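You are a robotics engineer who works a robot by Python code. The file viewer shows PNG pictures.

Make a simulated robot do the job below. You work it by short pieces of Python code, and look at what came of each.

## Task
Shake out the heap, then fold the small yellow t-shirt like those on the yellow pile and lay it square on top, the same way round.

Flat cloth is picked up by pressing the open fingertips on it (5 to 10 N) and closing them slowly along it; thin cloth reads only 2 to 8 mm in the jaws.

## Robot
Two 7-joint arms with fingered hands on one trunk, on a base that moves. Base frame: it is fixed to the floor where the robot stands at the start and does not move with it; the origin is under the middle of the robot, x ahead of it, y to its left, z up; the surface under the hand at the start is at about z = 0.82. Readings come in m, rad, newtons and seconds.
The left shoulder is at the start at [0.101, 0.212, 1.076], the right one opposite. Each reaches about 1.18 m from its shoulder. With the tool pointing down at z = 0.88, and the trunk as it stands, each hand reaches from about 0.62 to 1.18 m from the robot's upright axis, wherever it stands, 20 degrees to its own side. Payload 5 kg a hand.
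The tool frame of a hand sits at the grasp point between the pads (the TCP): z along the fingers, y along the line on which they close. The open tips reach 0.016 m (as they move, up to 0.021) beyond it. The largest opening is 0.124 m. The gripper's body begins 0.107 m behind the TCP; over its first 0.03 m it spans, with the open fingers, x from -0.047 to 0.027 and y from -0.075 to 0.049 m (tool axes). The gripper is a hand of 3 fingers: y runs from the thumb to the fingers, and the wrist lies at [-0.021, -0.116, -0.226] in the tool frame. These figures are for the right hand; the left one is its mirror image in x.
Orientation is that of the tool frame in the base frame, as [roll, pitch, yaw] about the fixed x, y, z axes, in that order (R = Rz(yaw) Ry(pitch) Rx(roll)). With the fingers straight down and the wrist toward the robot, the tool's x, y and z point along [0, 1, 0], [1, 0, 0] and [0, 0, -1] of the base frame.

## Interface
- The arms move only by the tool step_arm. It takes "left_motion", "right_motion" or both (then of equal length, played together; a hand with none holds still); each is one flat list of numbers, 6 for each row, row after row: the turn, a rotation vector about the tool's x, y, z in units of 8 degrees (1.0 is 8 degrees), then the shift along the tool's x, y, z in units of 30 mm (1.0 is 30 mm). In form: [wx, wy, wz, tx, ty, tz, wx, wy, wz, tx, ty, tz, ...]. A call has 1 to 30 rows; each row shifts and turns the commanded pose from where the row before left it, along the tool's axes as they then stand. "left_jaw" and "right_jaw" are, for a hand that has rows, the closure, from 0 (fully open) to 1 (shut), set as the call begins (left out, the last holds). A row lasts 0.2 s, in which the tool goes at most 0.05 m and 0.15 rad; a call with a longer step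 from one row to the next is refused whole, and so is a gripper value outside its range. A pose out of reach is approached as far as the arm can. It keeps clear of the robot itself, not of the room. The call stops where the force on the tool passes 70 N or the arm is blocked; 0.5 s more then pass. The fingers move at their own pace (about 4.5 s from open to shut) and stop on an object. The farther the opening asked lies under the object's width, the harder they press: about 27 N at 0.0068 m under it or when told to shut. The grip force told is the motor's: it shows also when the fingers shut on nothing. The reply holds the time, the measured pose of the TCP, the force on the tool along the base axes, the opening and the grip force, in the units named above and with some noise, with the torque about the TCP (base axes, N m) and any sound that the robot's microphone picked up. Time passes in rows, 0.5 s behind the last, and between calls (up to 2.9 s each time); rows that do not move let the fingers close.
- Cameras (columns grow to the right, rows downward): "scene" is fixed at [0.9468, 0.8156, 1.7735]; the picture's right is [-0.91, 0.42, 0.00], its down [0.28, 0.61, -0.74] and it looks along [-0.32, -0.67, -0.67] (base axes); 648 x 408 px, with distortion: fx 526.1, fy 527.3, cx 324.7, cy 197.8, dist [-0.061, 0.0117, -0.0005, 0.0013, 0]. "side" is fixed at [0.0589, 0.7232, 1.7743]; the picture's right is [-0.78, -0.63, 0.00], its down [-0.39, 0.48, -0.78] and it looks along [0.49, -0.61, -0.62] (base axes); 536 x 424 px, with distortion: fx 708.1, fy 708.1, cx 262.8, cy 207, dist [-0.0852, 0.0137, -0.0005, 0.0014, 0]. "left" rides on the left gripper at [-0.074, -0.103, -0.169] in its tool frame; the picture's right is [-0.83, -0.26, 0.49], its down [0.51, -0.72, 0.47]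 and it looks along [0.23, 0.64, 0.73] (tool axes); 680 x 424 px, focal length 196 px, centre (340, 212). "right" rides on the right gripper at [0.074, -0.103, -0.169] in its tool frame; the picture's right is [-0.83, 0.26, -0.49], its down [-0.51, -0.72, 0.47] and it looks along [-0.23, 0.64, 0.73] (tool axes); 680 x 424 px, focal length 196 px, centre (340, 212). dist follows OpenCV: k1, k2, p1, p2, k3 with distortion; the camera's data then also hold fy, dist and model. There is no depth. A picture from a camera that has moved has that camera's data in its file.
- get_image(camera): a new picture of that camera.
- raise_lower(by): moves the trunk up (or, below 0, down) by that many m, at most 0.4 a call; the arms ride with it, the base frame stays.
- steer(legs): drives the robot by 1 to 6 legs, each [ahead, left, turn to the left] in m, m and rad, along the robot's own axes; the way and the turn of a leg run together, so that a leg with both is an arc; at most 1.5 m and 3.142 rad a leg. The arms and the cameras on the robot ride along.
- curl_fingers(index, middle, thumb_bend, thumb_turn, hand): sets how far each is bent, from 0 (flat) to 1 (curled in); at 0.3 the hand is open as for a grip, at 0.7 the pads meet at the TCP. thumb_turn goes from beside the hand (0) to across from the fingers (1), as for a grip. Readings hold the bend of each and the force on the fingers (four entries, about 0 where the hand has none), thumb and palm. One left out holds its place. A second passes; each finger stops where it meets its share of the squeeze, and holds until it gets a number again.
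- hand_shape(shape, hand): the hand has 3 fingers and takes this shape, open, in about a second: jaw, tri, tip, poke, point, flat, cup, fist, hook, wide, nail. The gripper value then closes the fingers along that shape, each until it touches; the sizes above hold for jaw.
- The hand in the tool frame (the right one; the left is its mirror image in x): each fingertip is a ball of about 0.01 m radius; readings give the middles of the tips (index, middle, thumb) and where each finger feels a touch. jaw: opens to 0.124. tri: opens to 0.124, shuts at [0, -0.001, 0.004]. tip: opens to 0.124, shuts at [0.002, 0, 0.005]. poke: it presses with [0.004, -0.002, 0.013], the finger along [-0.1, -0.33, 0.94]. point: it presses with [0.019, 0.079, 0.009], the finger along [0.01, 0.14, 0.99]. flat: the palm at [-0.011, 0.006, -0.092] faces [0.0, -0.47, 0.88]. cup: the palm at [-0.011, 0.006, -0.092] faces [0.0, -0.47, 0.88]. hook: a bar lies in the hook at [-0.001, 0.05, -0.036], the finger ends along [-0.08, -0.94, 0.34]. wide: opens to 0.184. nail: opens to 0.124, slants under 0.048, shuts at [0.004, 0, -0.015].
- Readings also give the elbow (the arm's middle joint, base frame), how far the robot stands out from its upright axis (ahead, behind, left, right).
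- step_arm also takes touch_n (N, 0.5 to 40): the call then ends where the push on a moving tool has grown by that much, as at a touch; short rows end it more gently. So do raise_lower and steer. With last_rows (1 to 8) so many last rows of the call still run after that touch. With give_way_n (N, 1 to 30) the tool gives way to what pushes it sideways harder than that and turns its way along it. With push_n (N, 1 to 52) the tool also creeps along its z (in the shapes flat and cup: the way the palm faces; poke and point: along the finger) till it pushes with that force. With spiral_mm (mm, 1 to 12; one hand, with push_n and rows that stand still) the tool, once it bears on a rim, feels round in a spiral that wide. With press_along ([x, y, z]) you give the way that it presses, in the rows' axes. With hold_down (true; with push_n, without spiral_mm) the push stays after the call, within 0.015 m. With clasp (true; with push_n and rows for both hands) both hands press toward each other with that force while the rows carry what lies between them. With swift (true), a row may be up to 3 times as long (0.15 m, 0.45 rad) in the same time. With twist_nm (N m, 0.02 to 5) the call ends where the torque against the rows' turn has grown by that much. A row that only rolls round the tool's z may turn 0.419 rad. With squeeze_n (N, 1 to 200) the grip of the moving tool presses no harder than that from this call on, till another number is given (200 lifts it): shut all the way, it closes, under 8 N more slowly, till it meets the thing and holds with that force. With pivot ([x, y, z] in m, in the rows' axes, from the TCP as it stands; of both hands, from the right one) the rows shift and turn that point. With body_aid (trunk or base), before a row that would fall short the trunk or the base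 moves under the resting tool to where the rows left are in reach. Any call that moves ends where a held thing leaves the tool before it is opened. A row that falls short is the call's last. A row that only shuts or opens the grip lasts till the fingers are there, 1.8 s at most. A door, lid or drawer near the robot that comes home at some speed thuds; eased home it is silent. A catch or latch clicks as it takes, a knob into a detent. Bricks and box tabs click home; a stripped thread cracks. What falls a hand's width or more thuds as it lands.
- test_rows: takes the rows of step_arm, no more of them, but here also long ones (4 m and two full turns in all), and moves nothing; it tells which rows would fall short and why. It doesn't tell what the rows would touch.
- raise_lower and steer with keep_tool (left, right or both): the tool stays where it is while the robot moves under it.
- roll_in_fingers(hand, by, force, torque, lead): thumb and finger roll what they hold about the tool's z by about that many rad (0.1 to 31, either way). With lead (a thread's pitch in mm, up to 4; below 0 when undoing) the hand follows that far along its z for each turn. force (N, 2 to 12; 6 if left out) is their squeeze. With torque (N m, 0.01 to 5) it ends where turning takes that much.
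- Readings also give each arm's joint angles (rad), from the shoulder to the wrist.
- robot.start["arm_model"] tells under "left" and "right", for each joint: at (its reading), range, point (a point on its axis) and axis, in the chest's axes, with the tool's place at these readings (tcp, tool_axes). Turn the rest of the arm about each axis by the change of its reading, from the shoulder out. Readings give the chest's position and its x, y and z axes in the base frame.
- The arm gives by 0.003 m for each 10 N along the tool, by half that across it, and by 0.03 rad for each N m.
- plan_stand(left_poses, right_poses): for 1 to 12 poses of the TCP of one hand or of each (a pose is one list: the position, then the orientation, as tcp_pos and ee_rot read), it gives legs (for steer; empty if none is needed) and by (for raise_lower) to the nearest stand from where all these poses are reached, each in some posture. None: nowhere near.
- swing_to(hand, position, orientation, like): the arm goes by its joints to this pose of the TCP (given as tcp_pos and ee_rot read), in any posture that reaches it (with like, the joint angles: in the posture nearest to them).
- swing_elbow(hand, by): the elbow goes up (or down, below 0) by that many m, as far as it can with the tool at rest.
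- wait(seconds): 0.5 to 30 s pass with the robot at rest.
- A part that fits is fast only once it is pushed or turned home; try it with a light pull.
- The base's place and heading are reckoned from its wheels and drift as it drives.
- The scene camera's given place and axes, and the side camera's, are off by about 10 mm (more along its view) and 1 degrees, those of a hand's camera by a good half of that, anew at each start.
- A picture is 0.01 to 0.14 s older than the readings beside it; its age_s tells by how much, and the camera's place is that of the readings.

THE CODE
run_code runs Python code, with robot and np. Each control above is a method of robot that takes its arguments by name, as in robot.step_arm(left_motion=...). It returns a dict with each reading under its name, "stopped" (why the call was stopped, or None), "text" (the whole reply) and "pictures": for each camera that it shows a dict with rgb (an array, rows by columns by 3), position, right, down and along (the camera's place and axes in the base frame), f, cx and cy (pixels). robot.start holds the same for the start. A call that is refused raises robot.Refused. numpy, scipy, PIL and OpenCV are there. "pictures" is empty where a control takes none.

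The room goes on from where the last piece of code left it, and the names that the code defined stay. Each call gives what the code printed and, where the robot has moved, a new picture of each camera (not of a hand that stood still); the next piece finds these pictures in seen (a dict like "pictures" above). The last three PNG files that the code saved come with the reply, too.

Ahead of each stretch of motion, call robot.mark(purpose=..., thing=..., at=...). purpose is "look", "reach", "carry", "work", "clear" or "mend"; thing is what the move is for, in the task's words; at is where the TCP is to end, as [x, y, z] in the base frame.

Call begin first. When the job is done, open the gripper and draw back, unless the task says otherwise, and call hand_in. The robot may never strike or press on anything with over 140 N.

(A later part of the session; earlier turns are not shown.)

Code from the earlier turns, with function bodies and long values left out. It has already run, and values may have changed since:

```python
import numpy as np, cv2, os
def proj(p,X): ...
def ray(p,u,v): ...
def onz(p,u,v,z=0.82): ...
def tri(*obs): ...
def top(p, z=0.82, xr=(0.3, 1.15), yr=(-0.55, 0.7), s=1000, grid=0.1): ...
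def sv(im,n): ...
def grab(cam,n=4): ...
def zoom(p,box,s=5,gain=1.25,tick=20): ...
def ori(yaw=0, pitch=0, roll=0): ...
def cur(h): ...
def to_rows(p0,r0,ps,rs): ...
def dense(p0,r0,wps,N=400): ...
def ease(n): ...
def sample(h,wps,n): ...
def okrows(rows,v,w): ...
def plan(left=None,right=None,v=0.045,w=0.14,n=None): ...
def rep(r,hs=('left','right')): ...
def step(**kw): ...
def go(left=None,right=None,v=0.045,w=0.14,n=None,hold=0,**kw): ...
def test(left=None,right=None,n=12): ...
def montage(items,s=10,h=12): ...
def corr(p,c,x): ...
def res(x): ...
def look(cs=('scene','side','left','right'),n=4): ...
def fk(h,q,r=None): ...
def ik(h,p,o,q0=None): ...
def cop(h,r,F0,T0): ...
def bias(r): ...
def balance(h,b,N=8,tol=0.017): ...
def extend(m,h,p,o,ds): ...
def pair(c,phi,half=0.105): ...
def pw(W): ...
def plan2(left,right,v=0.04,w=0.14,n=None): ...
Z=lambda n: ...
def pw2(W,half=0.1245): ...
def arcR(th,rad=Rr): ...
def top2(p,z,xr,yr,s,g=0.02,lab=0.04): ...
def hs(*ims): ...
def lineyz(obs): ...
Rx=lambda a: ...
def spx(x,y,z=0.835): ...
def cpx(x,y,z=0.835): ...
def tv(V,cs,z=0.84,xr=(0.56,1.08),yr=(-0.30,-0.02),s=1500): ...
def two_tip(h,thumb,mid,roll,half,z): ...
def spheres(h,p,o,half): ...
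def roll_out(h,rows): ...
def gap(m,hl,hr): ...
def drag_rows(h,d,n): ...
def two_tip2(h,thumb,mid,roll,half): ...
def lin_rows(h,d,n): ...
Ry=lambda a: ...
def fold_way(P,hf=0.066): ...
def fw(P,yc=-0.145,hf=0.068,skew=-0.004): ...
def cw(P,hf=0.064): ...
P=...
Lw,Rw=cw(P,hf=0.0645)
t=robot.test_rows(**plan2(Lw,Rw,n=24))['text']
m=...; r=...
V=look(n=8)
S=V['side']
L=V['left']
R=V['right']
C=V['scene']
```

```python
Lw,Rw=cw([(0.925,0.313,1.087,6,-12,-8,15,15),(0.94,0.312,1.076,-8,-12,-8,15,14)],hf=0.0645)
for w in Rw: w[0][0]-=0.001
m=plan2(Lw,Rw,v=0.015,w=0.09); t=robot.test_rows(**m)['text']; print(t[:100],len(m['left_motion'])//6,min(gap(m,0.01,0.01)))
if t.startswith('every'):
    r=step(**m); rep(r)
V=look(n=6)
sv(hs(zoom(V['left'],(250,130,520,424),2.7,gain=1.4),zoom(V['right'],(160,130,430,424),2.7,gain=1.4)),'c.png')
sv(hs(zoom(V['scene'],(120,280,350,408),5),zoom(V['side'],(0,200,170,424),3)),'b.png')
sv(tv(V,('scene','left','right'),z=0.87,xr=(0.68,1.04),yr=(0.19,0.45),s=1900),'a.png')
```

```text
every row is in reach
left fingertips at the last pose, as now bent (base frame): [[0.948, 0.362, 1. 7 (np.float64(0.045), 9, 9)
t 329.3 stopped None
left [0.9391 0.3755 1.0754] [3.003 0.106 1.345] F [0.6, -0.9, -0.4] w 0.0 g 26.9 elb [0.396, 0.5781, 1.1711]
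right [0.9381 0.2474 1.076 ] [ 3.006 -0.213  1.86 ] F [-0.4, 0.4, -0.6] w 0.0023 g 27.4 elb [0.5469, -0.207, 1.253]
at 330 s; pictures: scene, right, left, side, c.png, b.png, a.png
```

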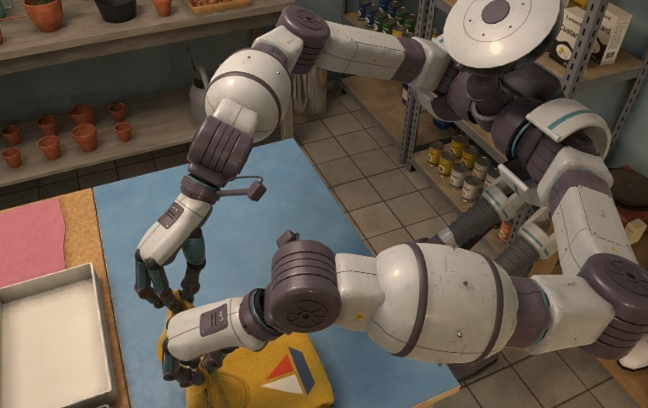

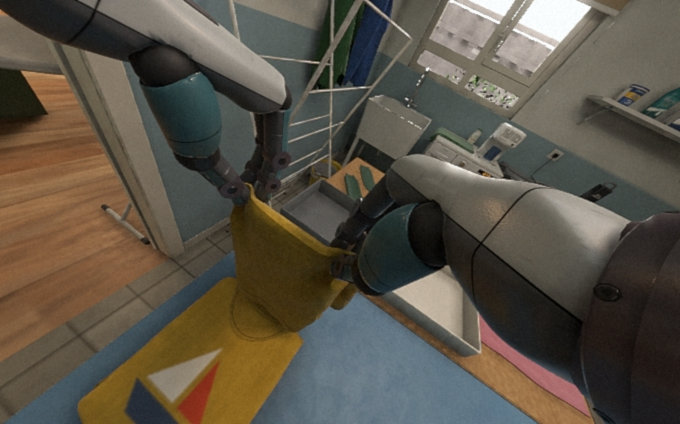

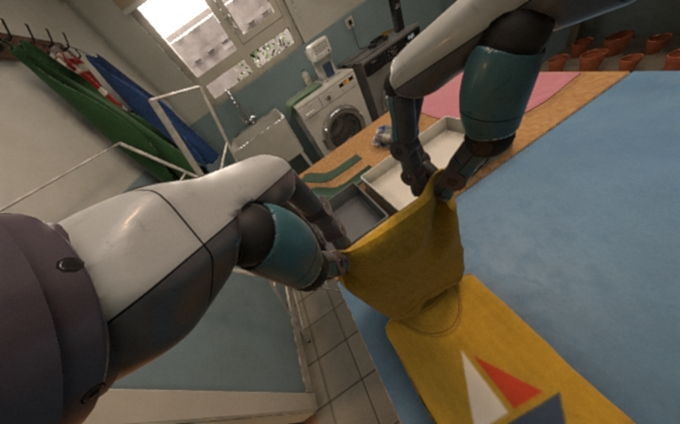

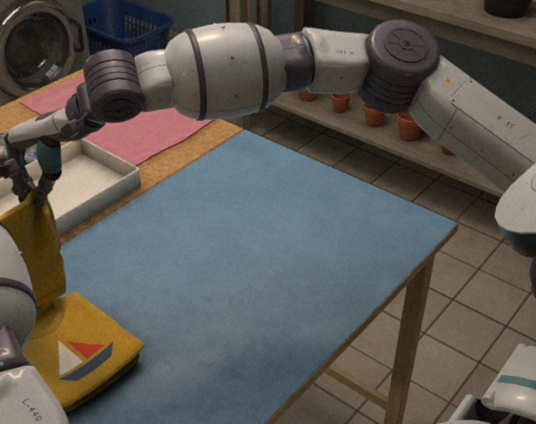

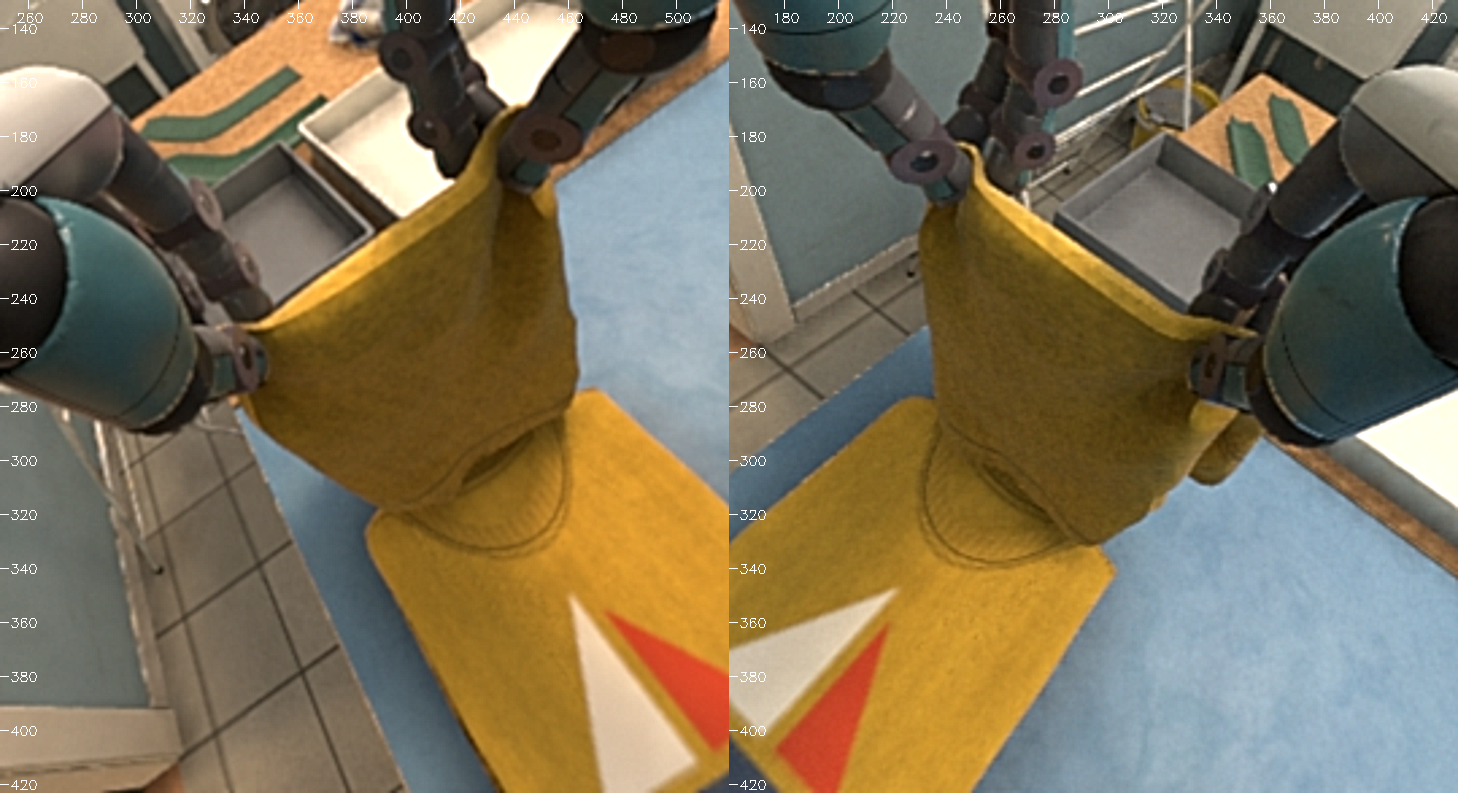

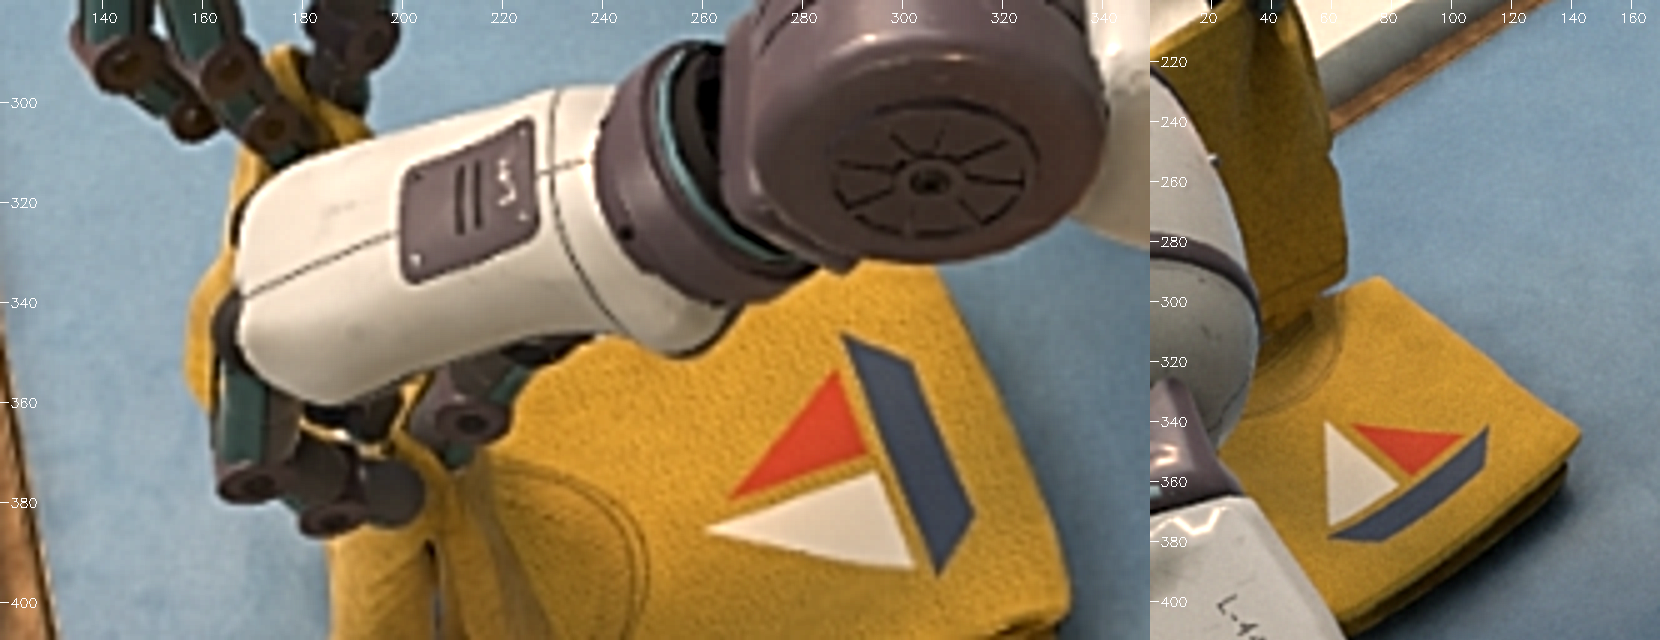

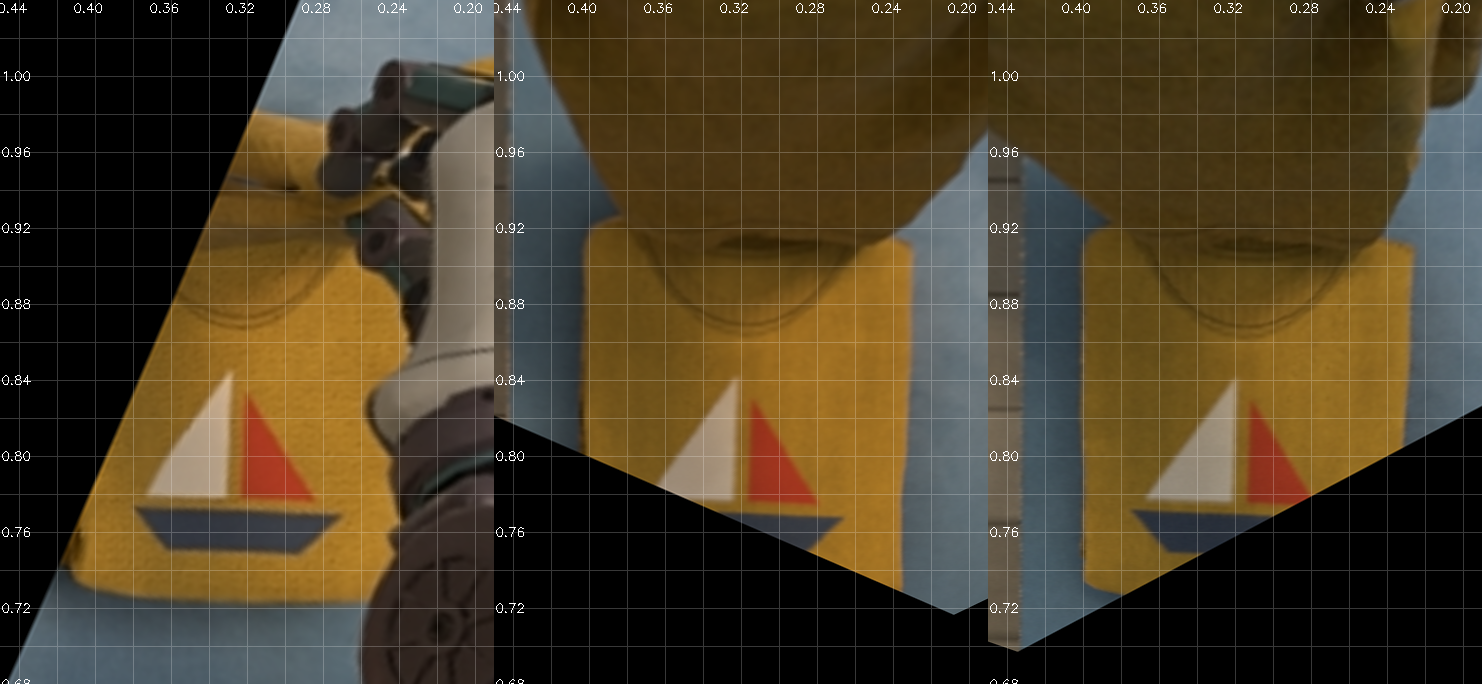

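```python
for thE,yr,rr_ in [(-15,15,12),(-25,15,14),(-32,15,16),(-32,20,18)]:
    P=[(0.928,0.319,1.068,-20,-12,-8,15,14),(0.897,0.319,1.053,-26,-12,-8,15,14),(0.842,0.319,1.02,-28,-12,-8,yr,rr_),(0.79,0.319,0.973,(thE-28)/2,-12,-8,yr,rr_),(0.757,0.319,0.928,thE,-12,-8,yr,rr_),(0.745,0.319,0.898,thE,-12,-8,yr,rr_),(0.70,0.319,0.905,thE,-12,-8,yr,rr_)]
    Lw,Rw=cw(P,hf=0.0645)
    m=plan2(Lw,Rw,v=0.025); t=robot.test_rows(**m)['text']
    print(thE,len(m['left_motion'])//6,t[:t.find('left fingertips')][:400].replace('\n',' | '),min(gap(m,0.01,0.01)))
```

```text
-15 18 every row is in reach |  (np.float64(0.038), 9, 9)
-25 18 every row is in reach |  (np.float64(0.044), 9, 9)
-32 18 every row is in reach |  (np.float64(0.044), 9, 9)
-32 18 every row is in reach |  (np.float64(0.044), 9, 9)
at 330 s; pictures: scene, side
```

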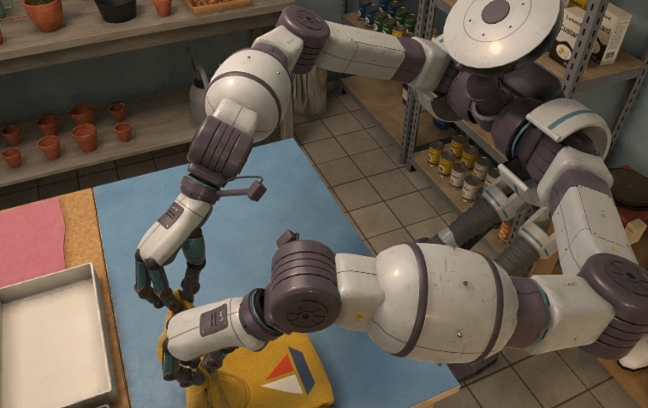

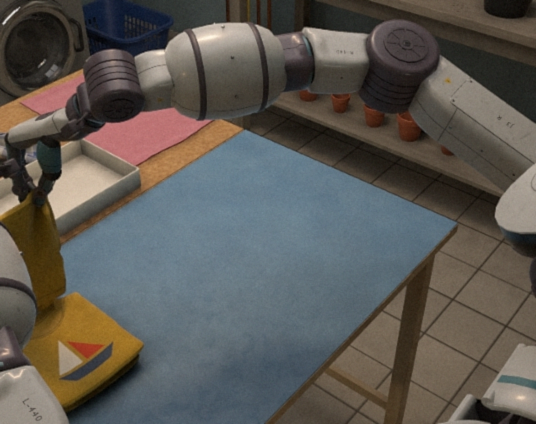

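```python
P=[(0.93,0.319,1.067,-20,-12,-8,15,14),(0.897,0.319,1.051,-26,-12,-8,15,14),(0.845,0.319,1.02,-28,-12,-8,15,14)]
Lw,Rw=cw(P,hf=0.0645)
for w in Rw: w[0][0]-=0.001
m=plan2(Lw,Rw,v=0.016,w=0.08); r=step(**m); rep(r)
V=look(n=6)
sv(hs(zoom(V['left'],(250,130,560,424),2.5,gain=1.5),zoom(V['right'],(120,130,430,424),2.5,gain=1.5)),'c.png')
sv(hs(zoom(V['scene'],(140,280,350,408),5),zoom(V['side'],(0,200,170,424),3)),'b.png')
sv(tv(V,('scene','left','right'),z=0.865,xr=(0.68,1.04),yr=(0.19,0.45),s=1900),'a.png')
```

```text
t 333.8 stopped None
left [0.8448 0.384  1.0213] [2.667 0.025 1.321] F [0.8, -1.7, -1.5] w 0.0 g 26.9 elb [0.262, 0.6618, 1.111]
right [0.8453 0.2536 1.0186] [ 2.673 -0.091  1.913] F [0.0, 0.2, -0.4] w 0.0023 g 26.8 elb [0.547, -0.2681, 1.2441]
at 334 s; pictures: scene, right, left, side, c.png, b.png, a.png
```

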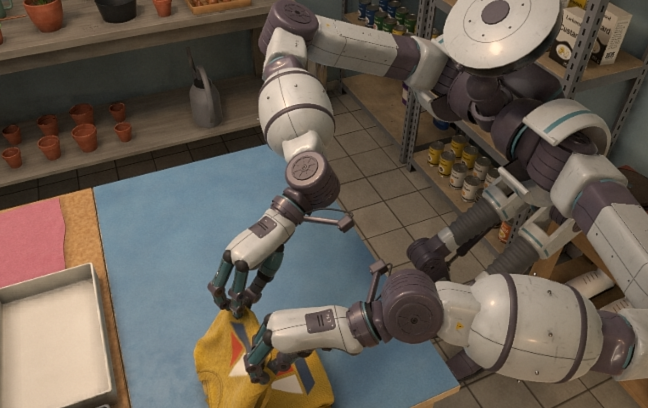

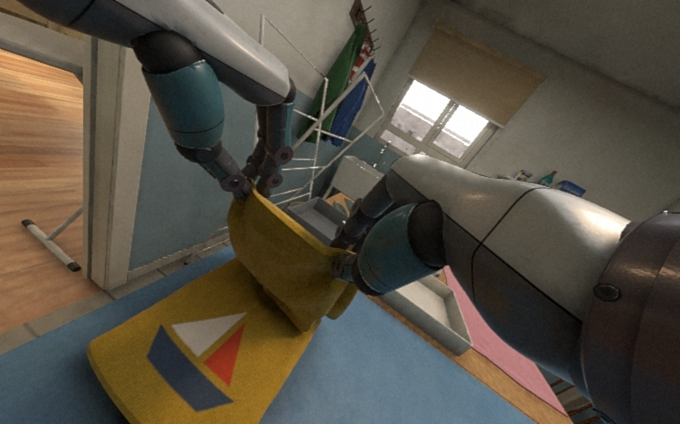

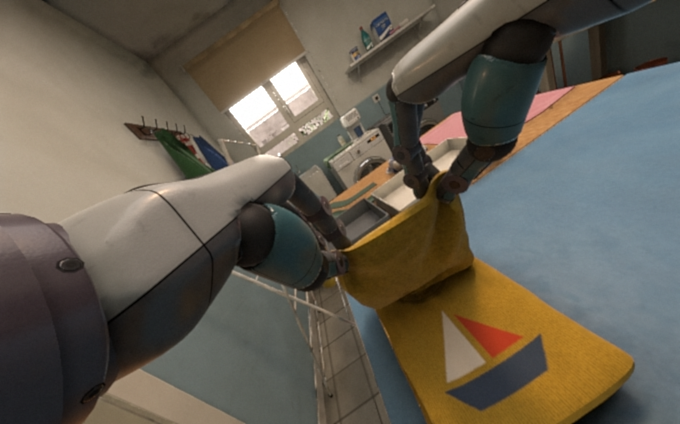

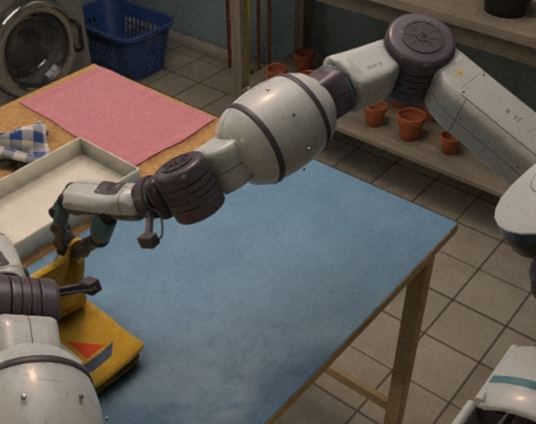

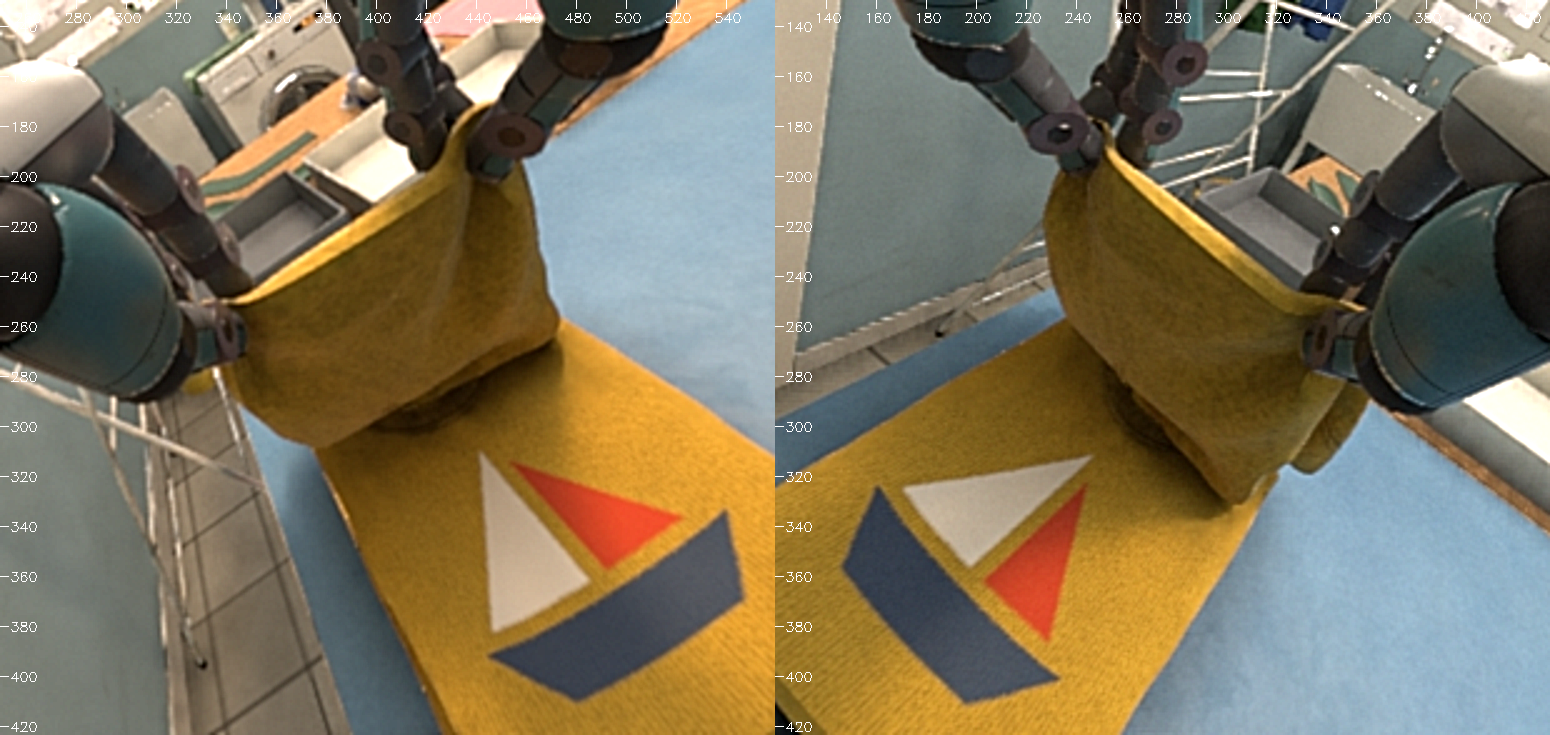

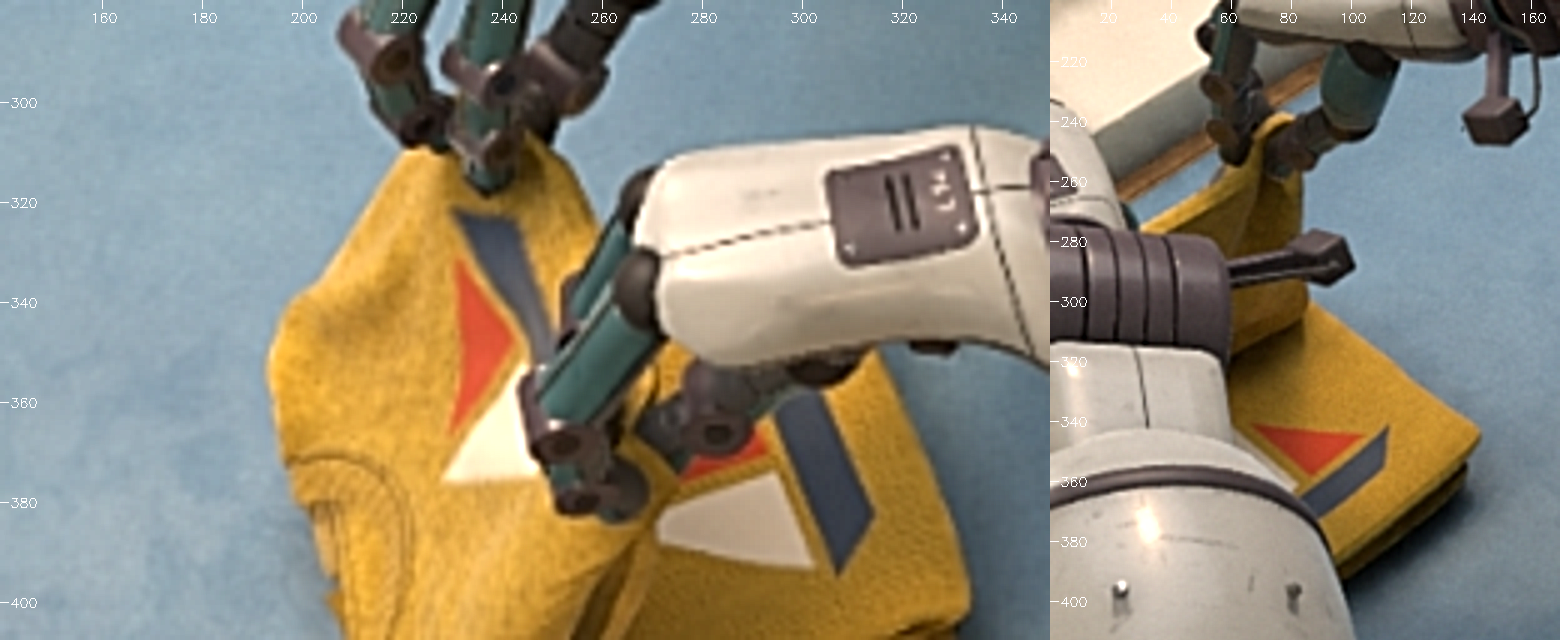

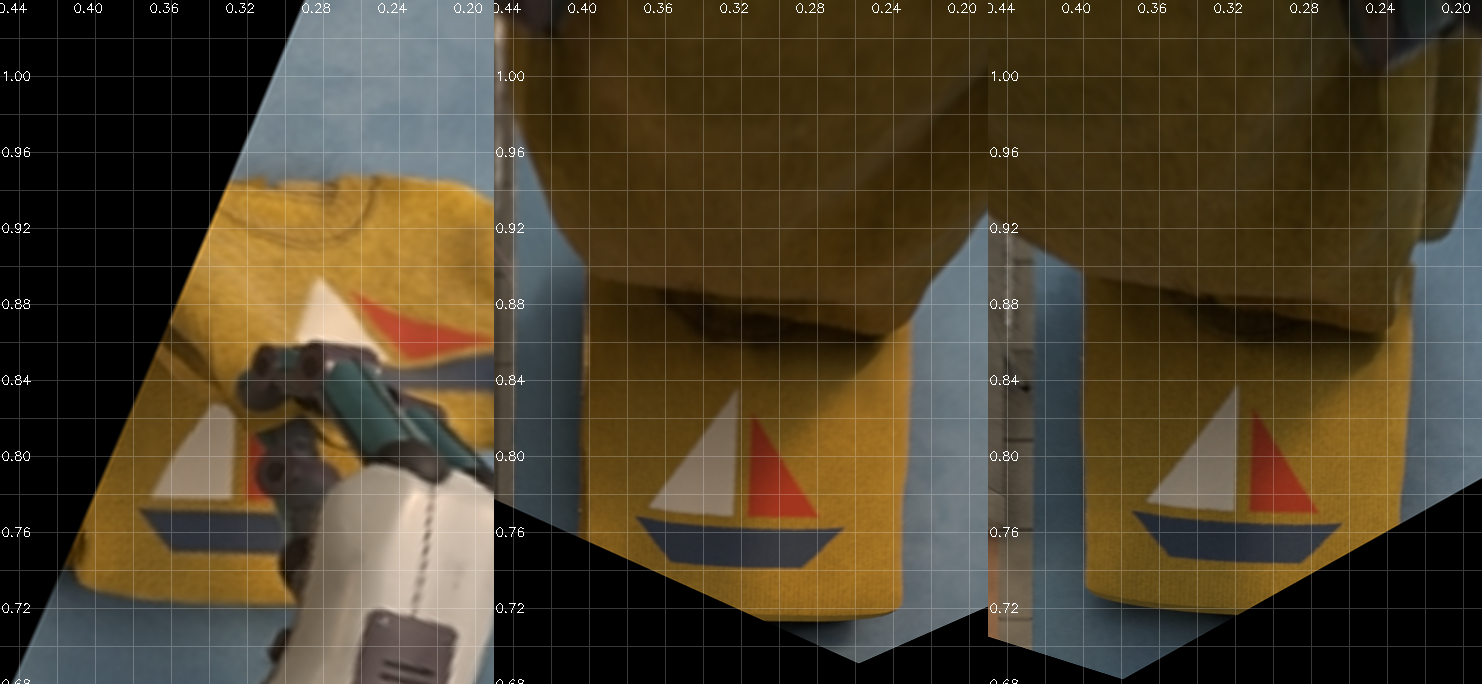

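```python
P=[(0.792,0.319,0.975,-27,-12,-8,15,14),(0.759,0.319,0.93,-26,-12,-8,15,14),(0.748,0.319,0.903,-25,-12,-8,15,14)]
Lw,Rw=cw(P,hf=0.0645)
for w in Rw: w[0][0]-=0.002
m=plan2(Lw,Rw,v=0.017,w=0.08); r=step(**m); rep(r)
V=look(n=6)
sv(hs(zoom(V['left'],(250,130,560,424),2.5,gain=1.5),zoom(V['right'],(120,130,430,424),2.5,gain=1.5)),'c.png')
sv(hs(zoom(V['scene'],(160,280,370,408),5),zoom(V['side'],(0,220,190,424),3.2)),'b.png')
sv(tv(V,('scene','side','left','right'),z=0.89,xr=(0.66,1.0),yr=(0.19,0.45),s=1700),'a.png')
```

```text
t 337.1 stopped None
left [0.7484 0.3836 0.9031] [2.712 0.038 1.321] F [0.9, -1.1, -0.8] w 0.0 g 26.9 elb [0.1809, 0.6848, 1.0811]
right [0.7461 0.2543 0.9036] [ 2.707 -0.112  1.907] F [-0.2, 0.5, -0.2] w 0.0023 g 26.9 elb [0.562, -0.268, 1.1969]
at 337 s; pictures: scene, right, left, side, c.png, b.png, a.png
```

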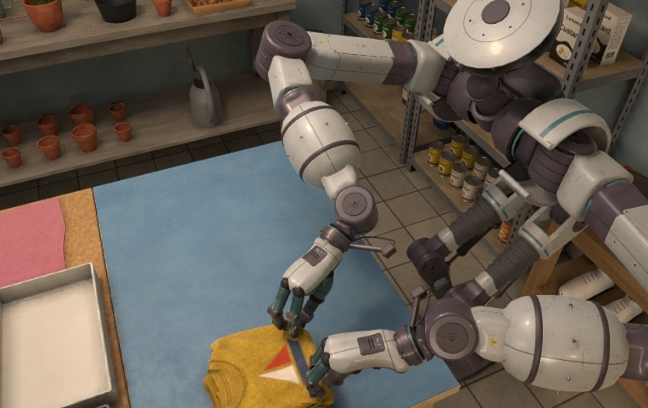

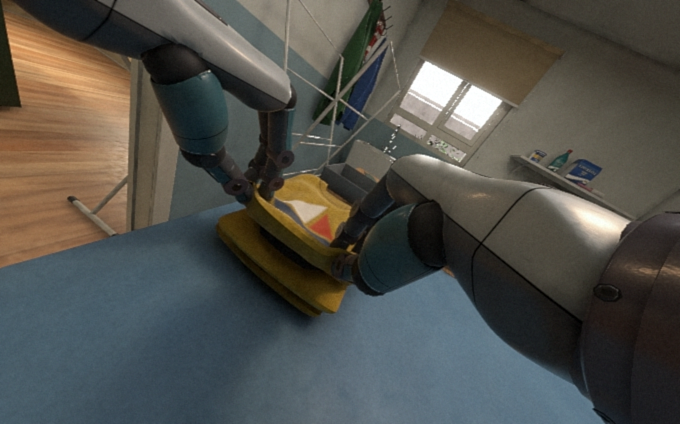

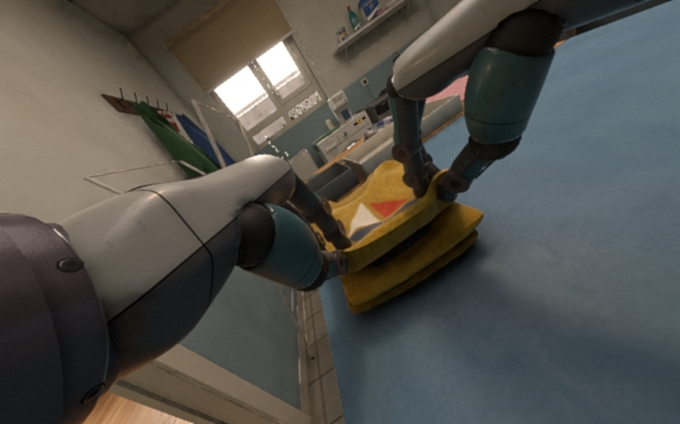

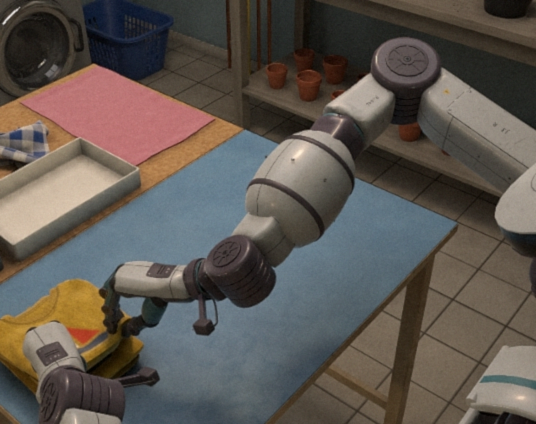

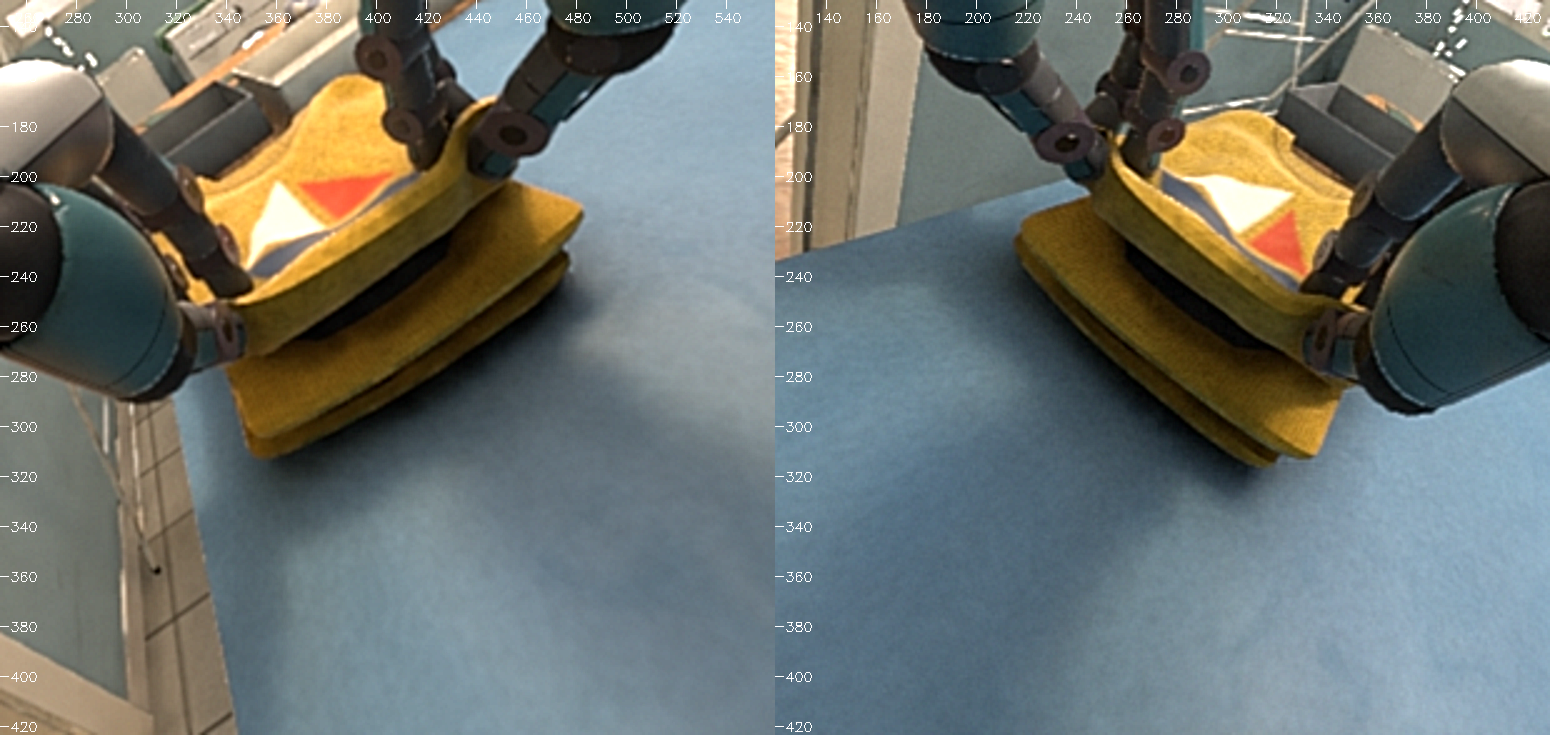

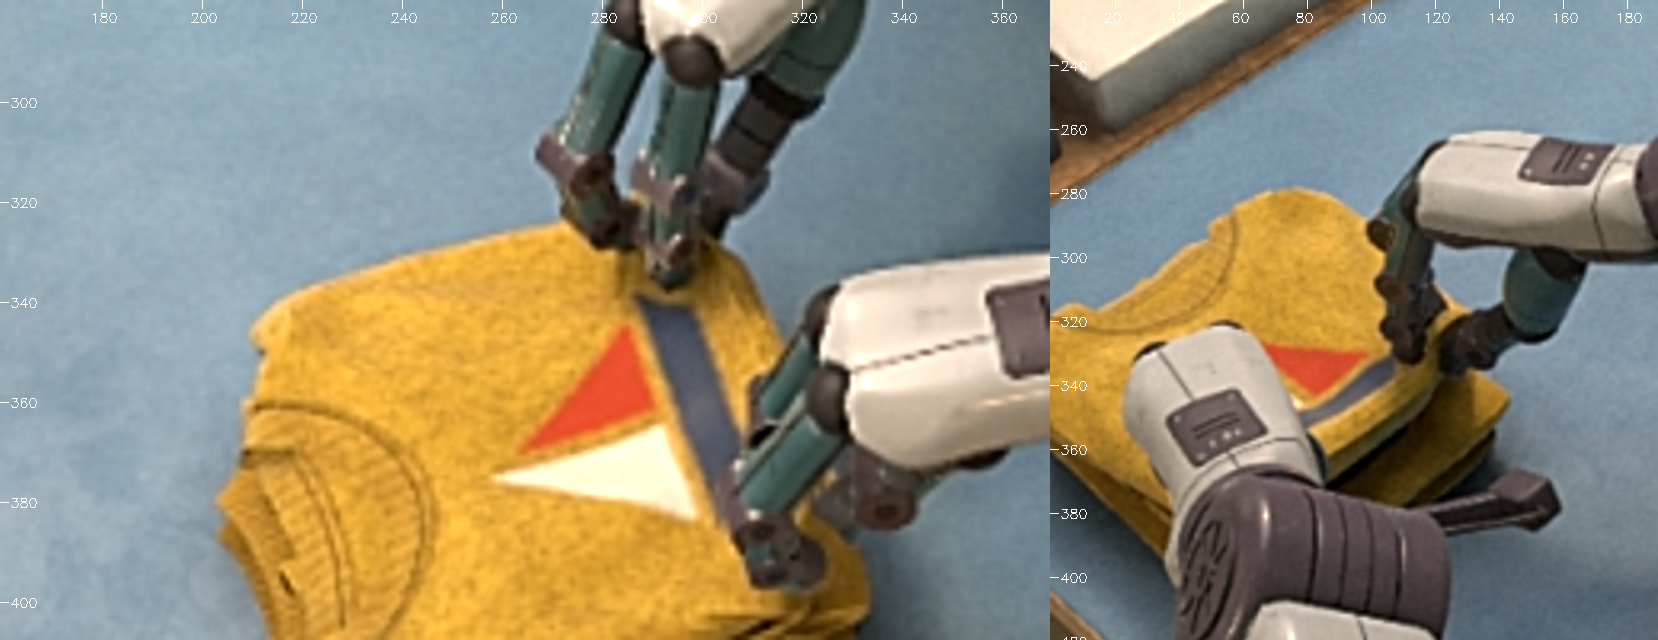

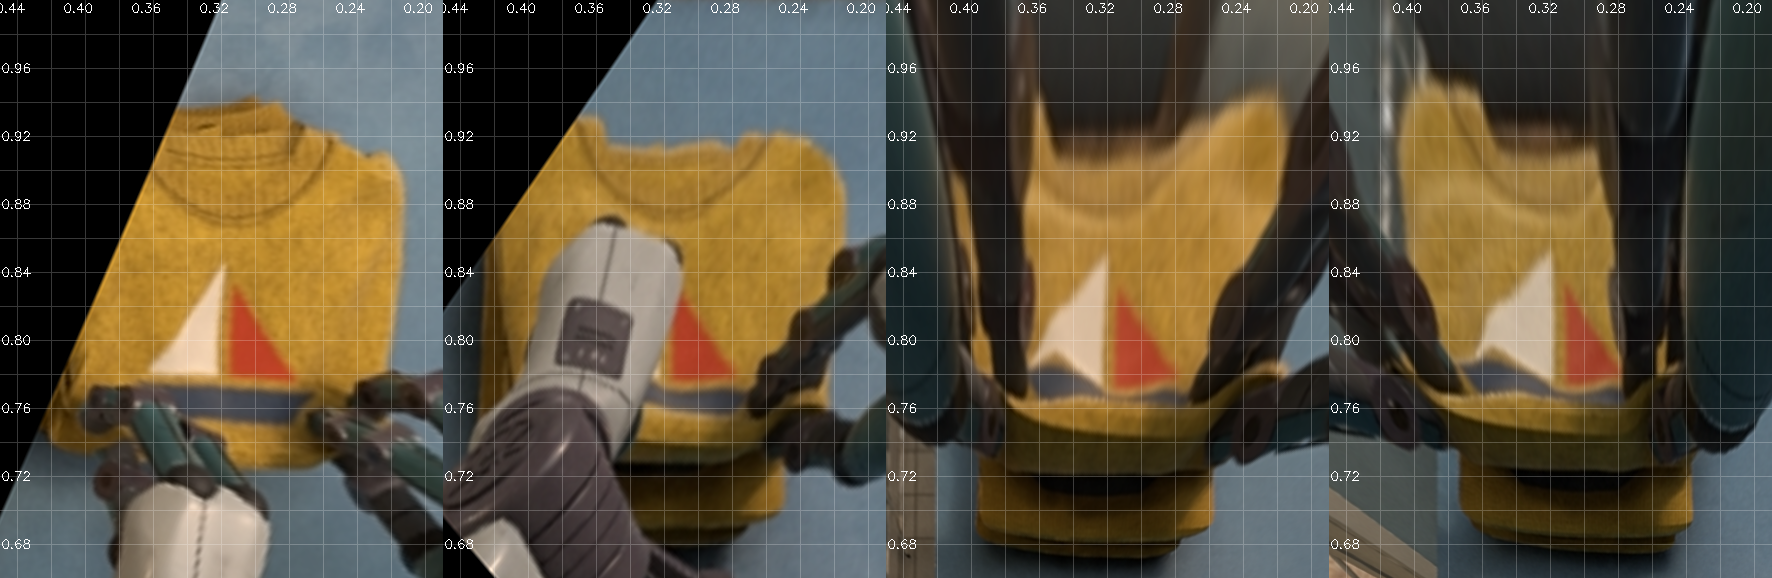

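```python
S=V['side'];L=V['left'];R=V['right'];C=V['scene']
for n,obs in [('sail',[(L,360,202),(R,328,206),(C,257.5,375)]),('redtip',[(L,369.5,203),(R,327,214),(C,263,370)]),('neck',[(C,246,382),(S,30,318)]),('R collar',[(C,209,360),(S,55,286)])]:
    print(n,tri(*obs))
for z in (0.89,0.90,0.91):
    print(z,'R sh',np.round(onz(C,215,338,z),3),np.round(onz(S,88,280,z),3),'R mid',np.round(onz(C,250,327,z),3))
sv(tv(V,('scene','side'),z=0.90,xr=(0.68,0.98),yr=(0.19,0.45),s=2600),'a.png')
```

```text
sail (array([0.84646115, 0.31961092, 0.89338528]), [array([ 0.4, -1.5]), array([-1.4,  0.2]), array([-0.2,  0.2])])
redtip (array([0.832975  , 0.3110563 , 0.88843625]), [array([ 0.2, -0.7]), array([-0.7,  0.1]), array([-0.1,  0.1])])
neck (array([0.87101249, 0.34206493, 0.91465955]), [array([1.2, 2.7]), array([ 1.7, -2.6])])
R collar (array([0.91936182, 0.25861764, 0.89408405]), [array([0.7, 1.6]), array([ 0.9, -1.5])])
0.89 R sh [0.896 0.21  0.89 ] [0.888 0.212 0.89 ] R mid [0.826 0.212 0.89 ]
0.9 R sh [0.897 0.217 0.9  ] [0.878 0.218 0.9  ] R mid [0.827 0.219 0.9  ]
0.91 R sh [0.897 0.224 0.91 ] [0.869 0.223 0.91 ] R mid [0.828 0.226 0.91 ]
at 337 s; pictures: a.png
```

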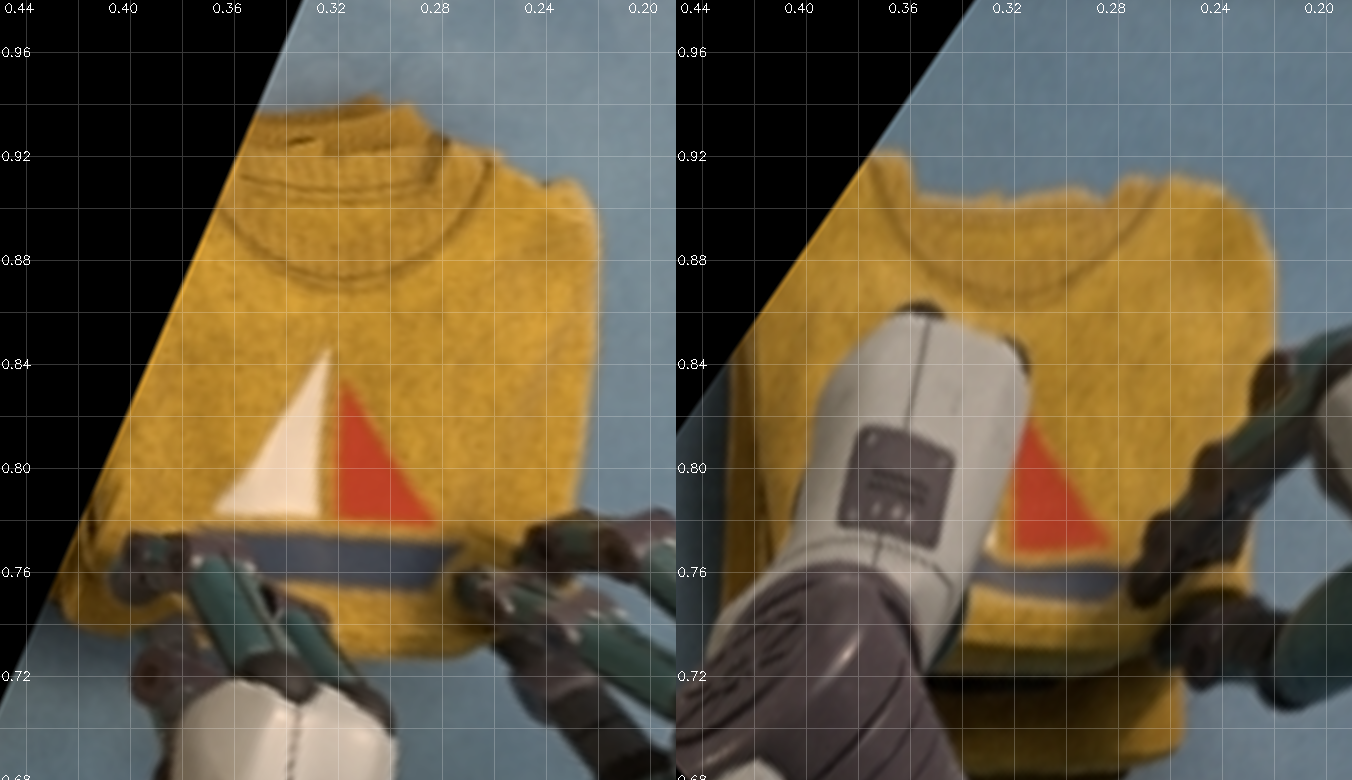

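```python
A=[(0.743,0.323,0.893,-30,-12,-8,15,14)]
LA,RA=cw(A,hf=0.0655); RA[0][0][0]-=0.002
B=[(0.728,0.323,0.903,-29,-12,-8,15,14),(0.70,0.323,0.915,-25,-12,-8,15,14)]
LB,RB=cw(B,hf=0.066)
LB+=[([0.675,0.395,0.96],ori(-12,10,-8)),([0.68,0.40,1.03],ori(-15,0,-8))]
RB+=[([0.675,0.225,0.96],ori(15,12,12)),([0.68,0.13,1.03],ori(15,2,8))]
mm=plan2(LA+LB,RA+RB,v=0.025); t=robot.test_rows(**mm)['text']; print(t[:300],min(gap(mm,0.025,0.025)))
if t.startswith('every'):
    r=step(**plan2(LA,RA,v=0.008,w=0.05)); rep(r)
    robot.mark(purpose='clear',thing='folded small yellow t-shirt on the yellow pile',at=[0.68,0.40,1.03])
    r=step(left_motion=Z(1),right_motion=Z(1),left_jaw=0.74,right_jaw=0.74); rep(r)
    r=step(**plan2(LB,RB,v=0.025),left_jaw=0.5,right_jaw=0.5); rep(r)
V=look(n=6)
sv(tv(V,('scene','side','left','right'),z=0.89,xr=(0.66,1.0),yr=(0.19,0.45),s=1700),'a.png')
sv(hs(zoom(V['scene'],(160,280,370,408),5),zoom(V['side'],(0,220,190,424),3.2)),'b.png')
```

```text
every row is in reach
left fingertips at the last pose, as now bent (base frame): [[0.688, 0.387, 1.026], [0.691, 0.414, 1.024], [0.673, 0.402, 1.027]]
right fingertips at the last pose, as now bent (base frame): [[0.688, 0.142, 1.026], [0.698, 0.118, 1.026], [0.671, 0.127, 1.027]] (np.float64(0.046), 9, 9)
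t 338.0 stopped None
left [0.7424 0.3883 0.8923] [2.632 0.022 1.32 ] F [0.9, -1.6, -1.1] w 0.0 g 26.3 elb [0.163, 0.6871, 1.0751]
right [0.7411 0.2573 0.8928] [ 2.639 -0.086  1.92 ] F [-0.1, 0.6, -0.2] w 0.0023 g 27.0 elb [0.5661, -0.2611, 1.1861]
t 339.2 stopped None
left [0.7426 0.3885 0.8926] [2.632 0.021 1.318] F [1.1, -1.1, -1.0] w 0.034 g 0.1 elb [0.163, 0.6871, 1.0751]
right [0.7412 0.2571 0.8928] [ 2.639 -0.086  1.922] F [-0.2, -0.1, -0.4] w 0.0328 g 0.1 elb [0.5651, -0.261, 1.186]
t 342.7 stopped None
left [0.6803 0.3997 1.0305] [-3.14   0.143  1.311] F [0.4, -0.9, -0.1] w 0.0603 g 0.0 elb [0.2111, 0.6771, 1.1111]
right [0.6798 0.1306 1.0298] [ 3.108 -0.141  1.832] F [-0.2, 0.2, -0.1] w 0.0598 g 0.0 elb [0.502, -0.388, 1.2731]
at 343 s; pictures: scene, right, left, side, a.png, b.png
```

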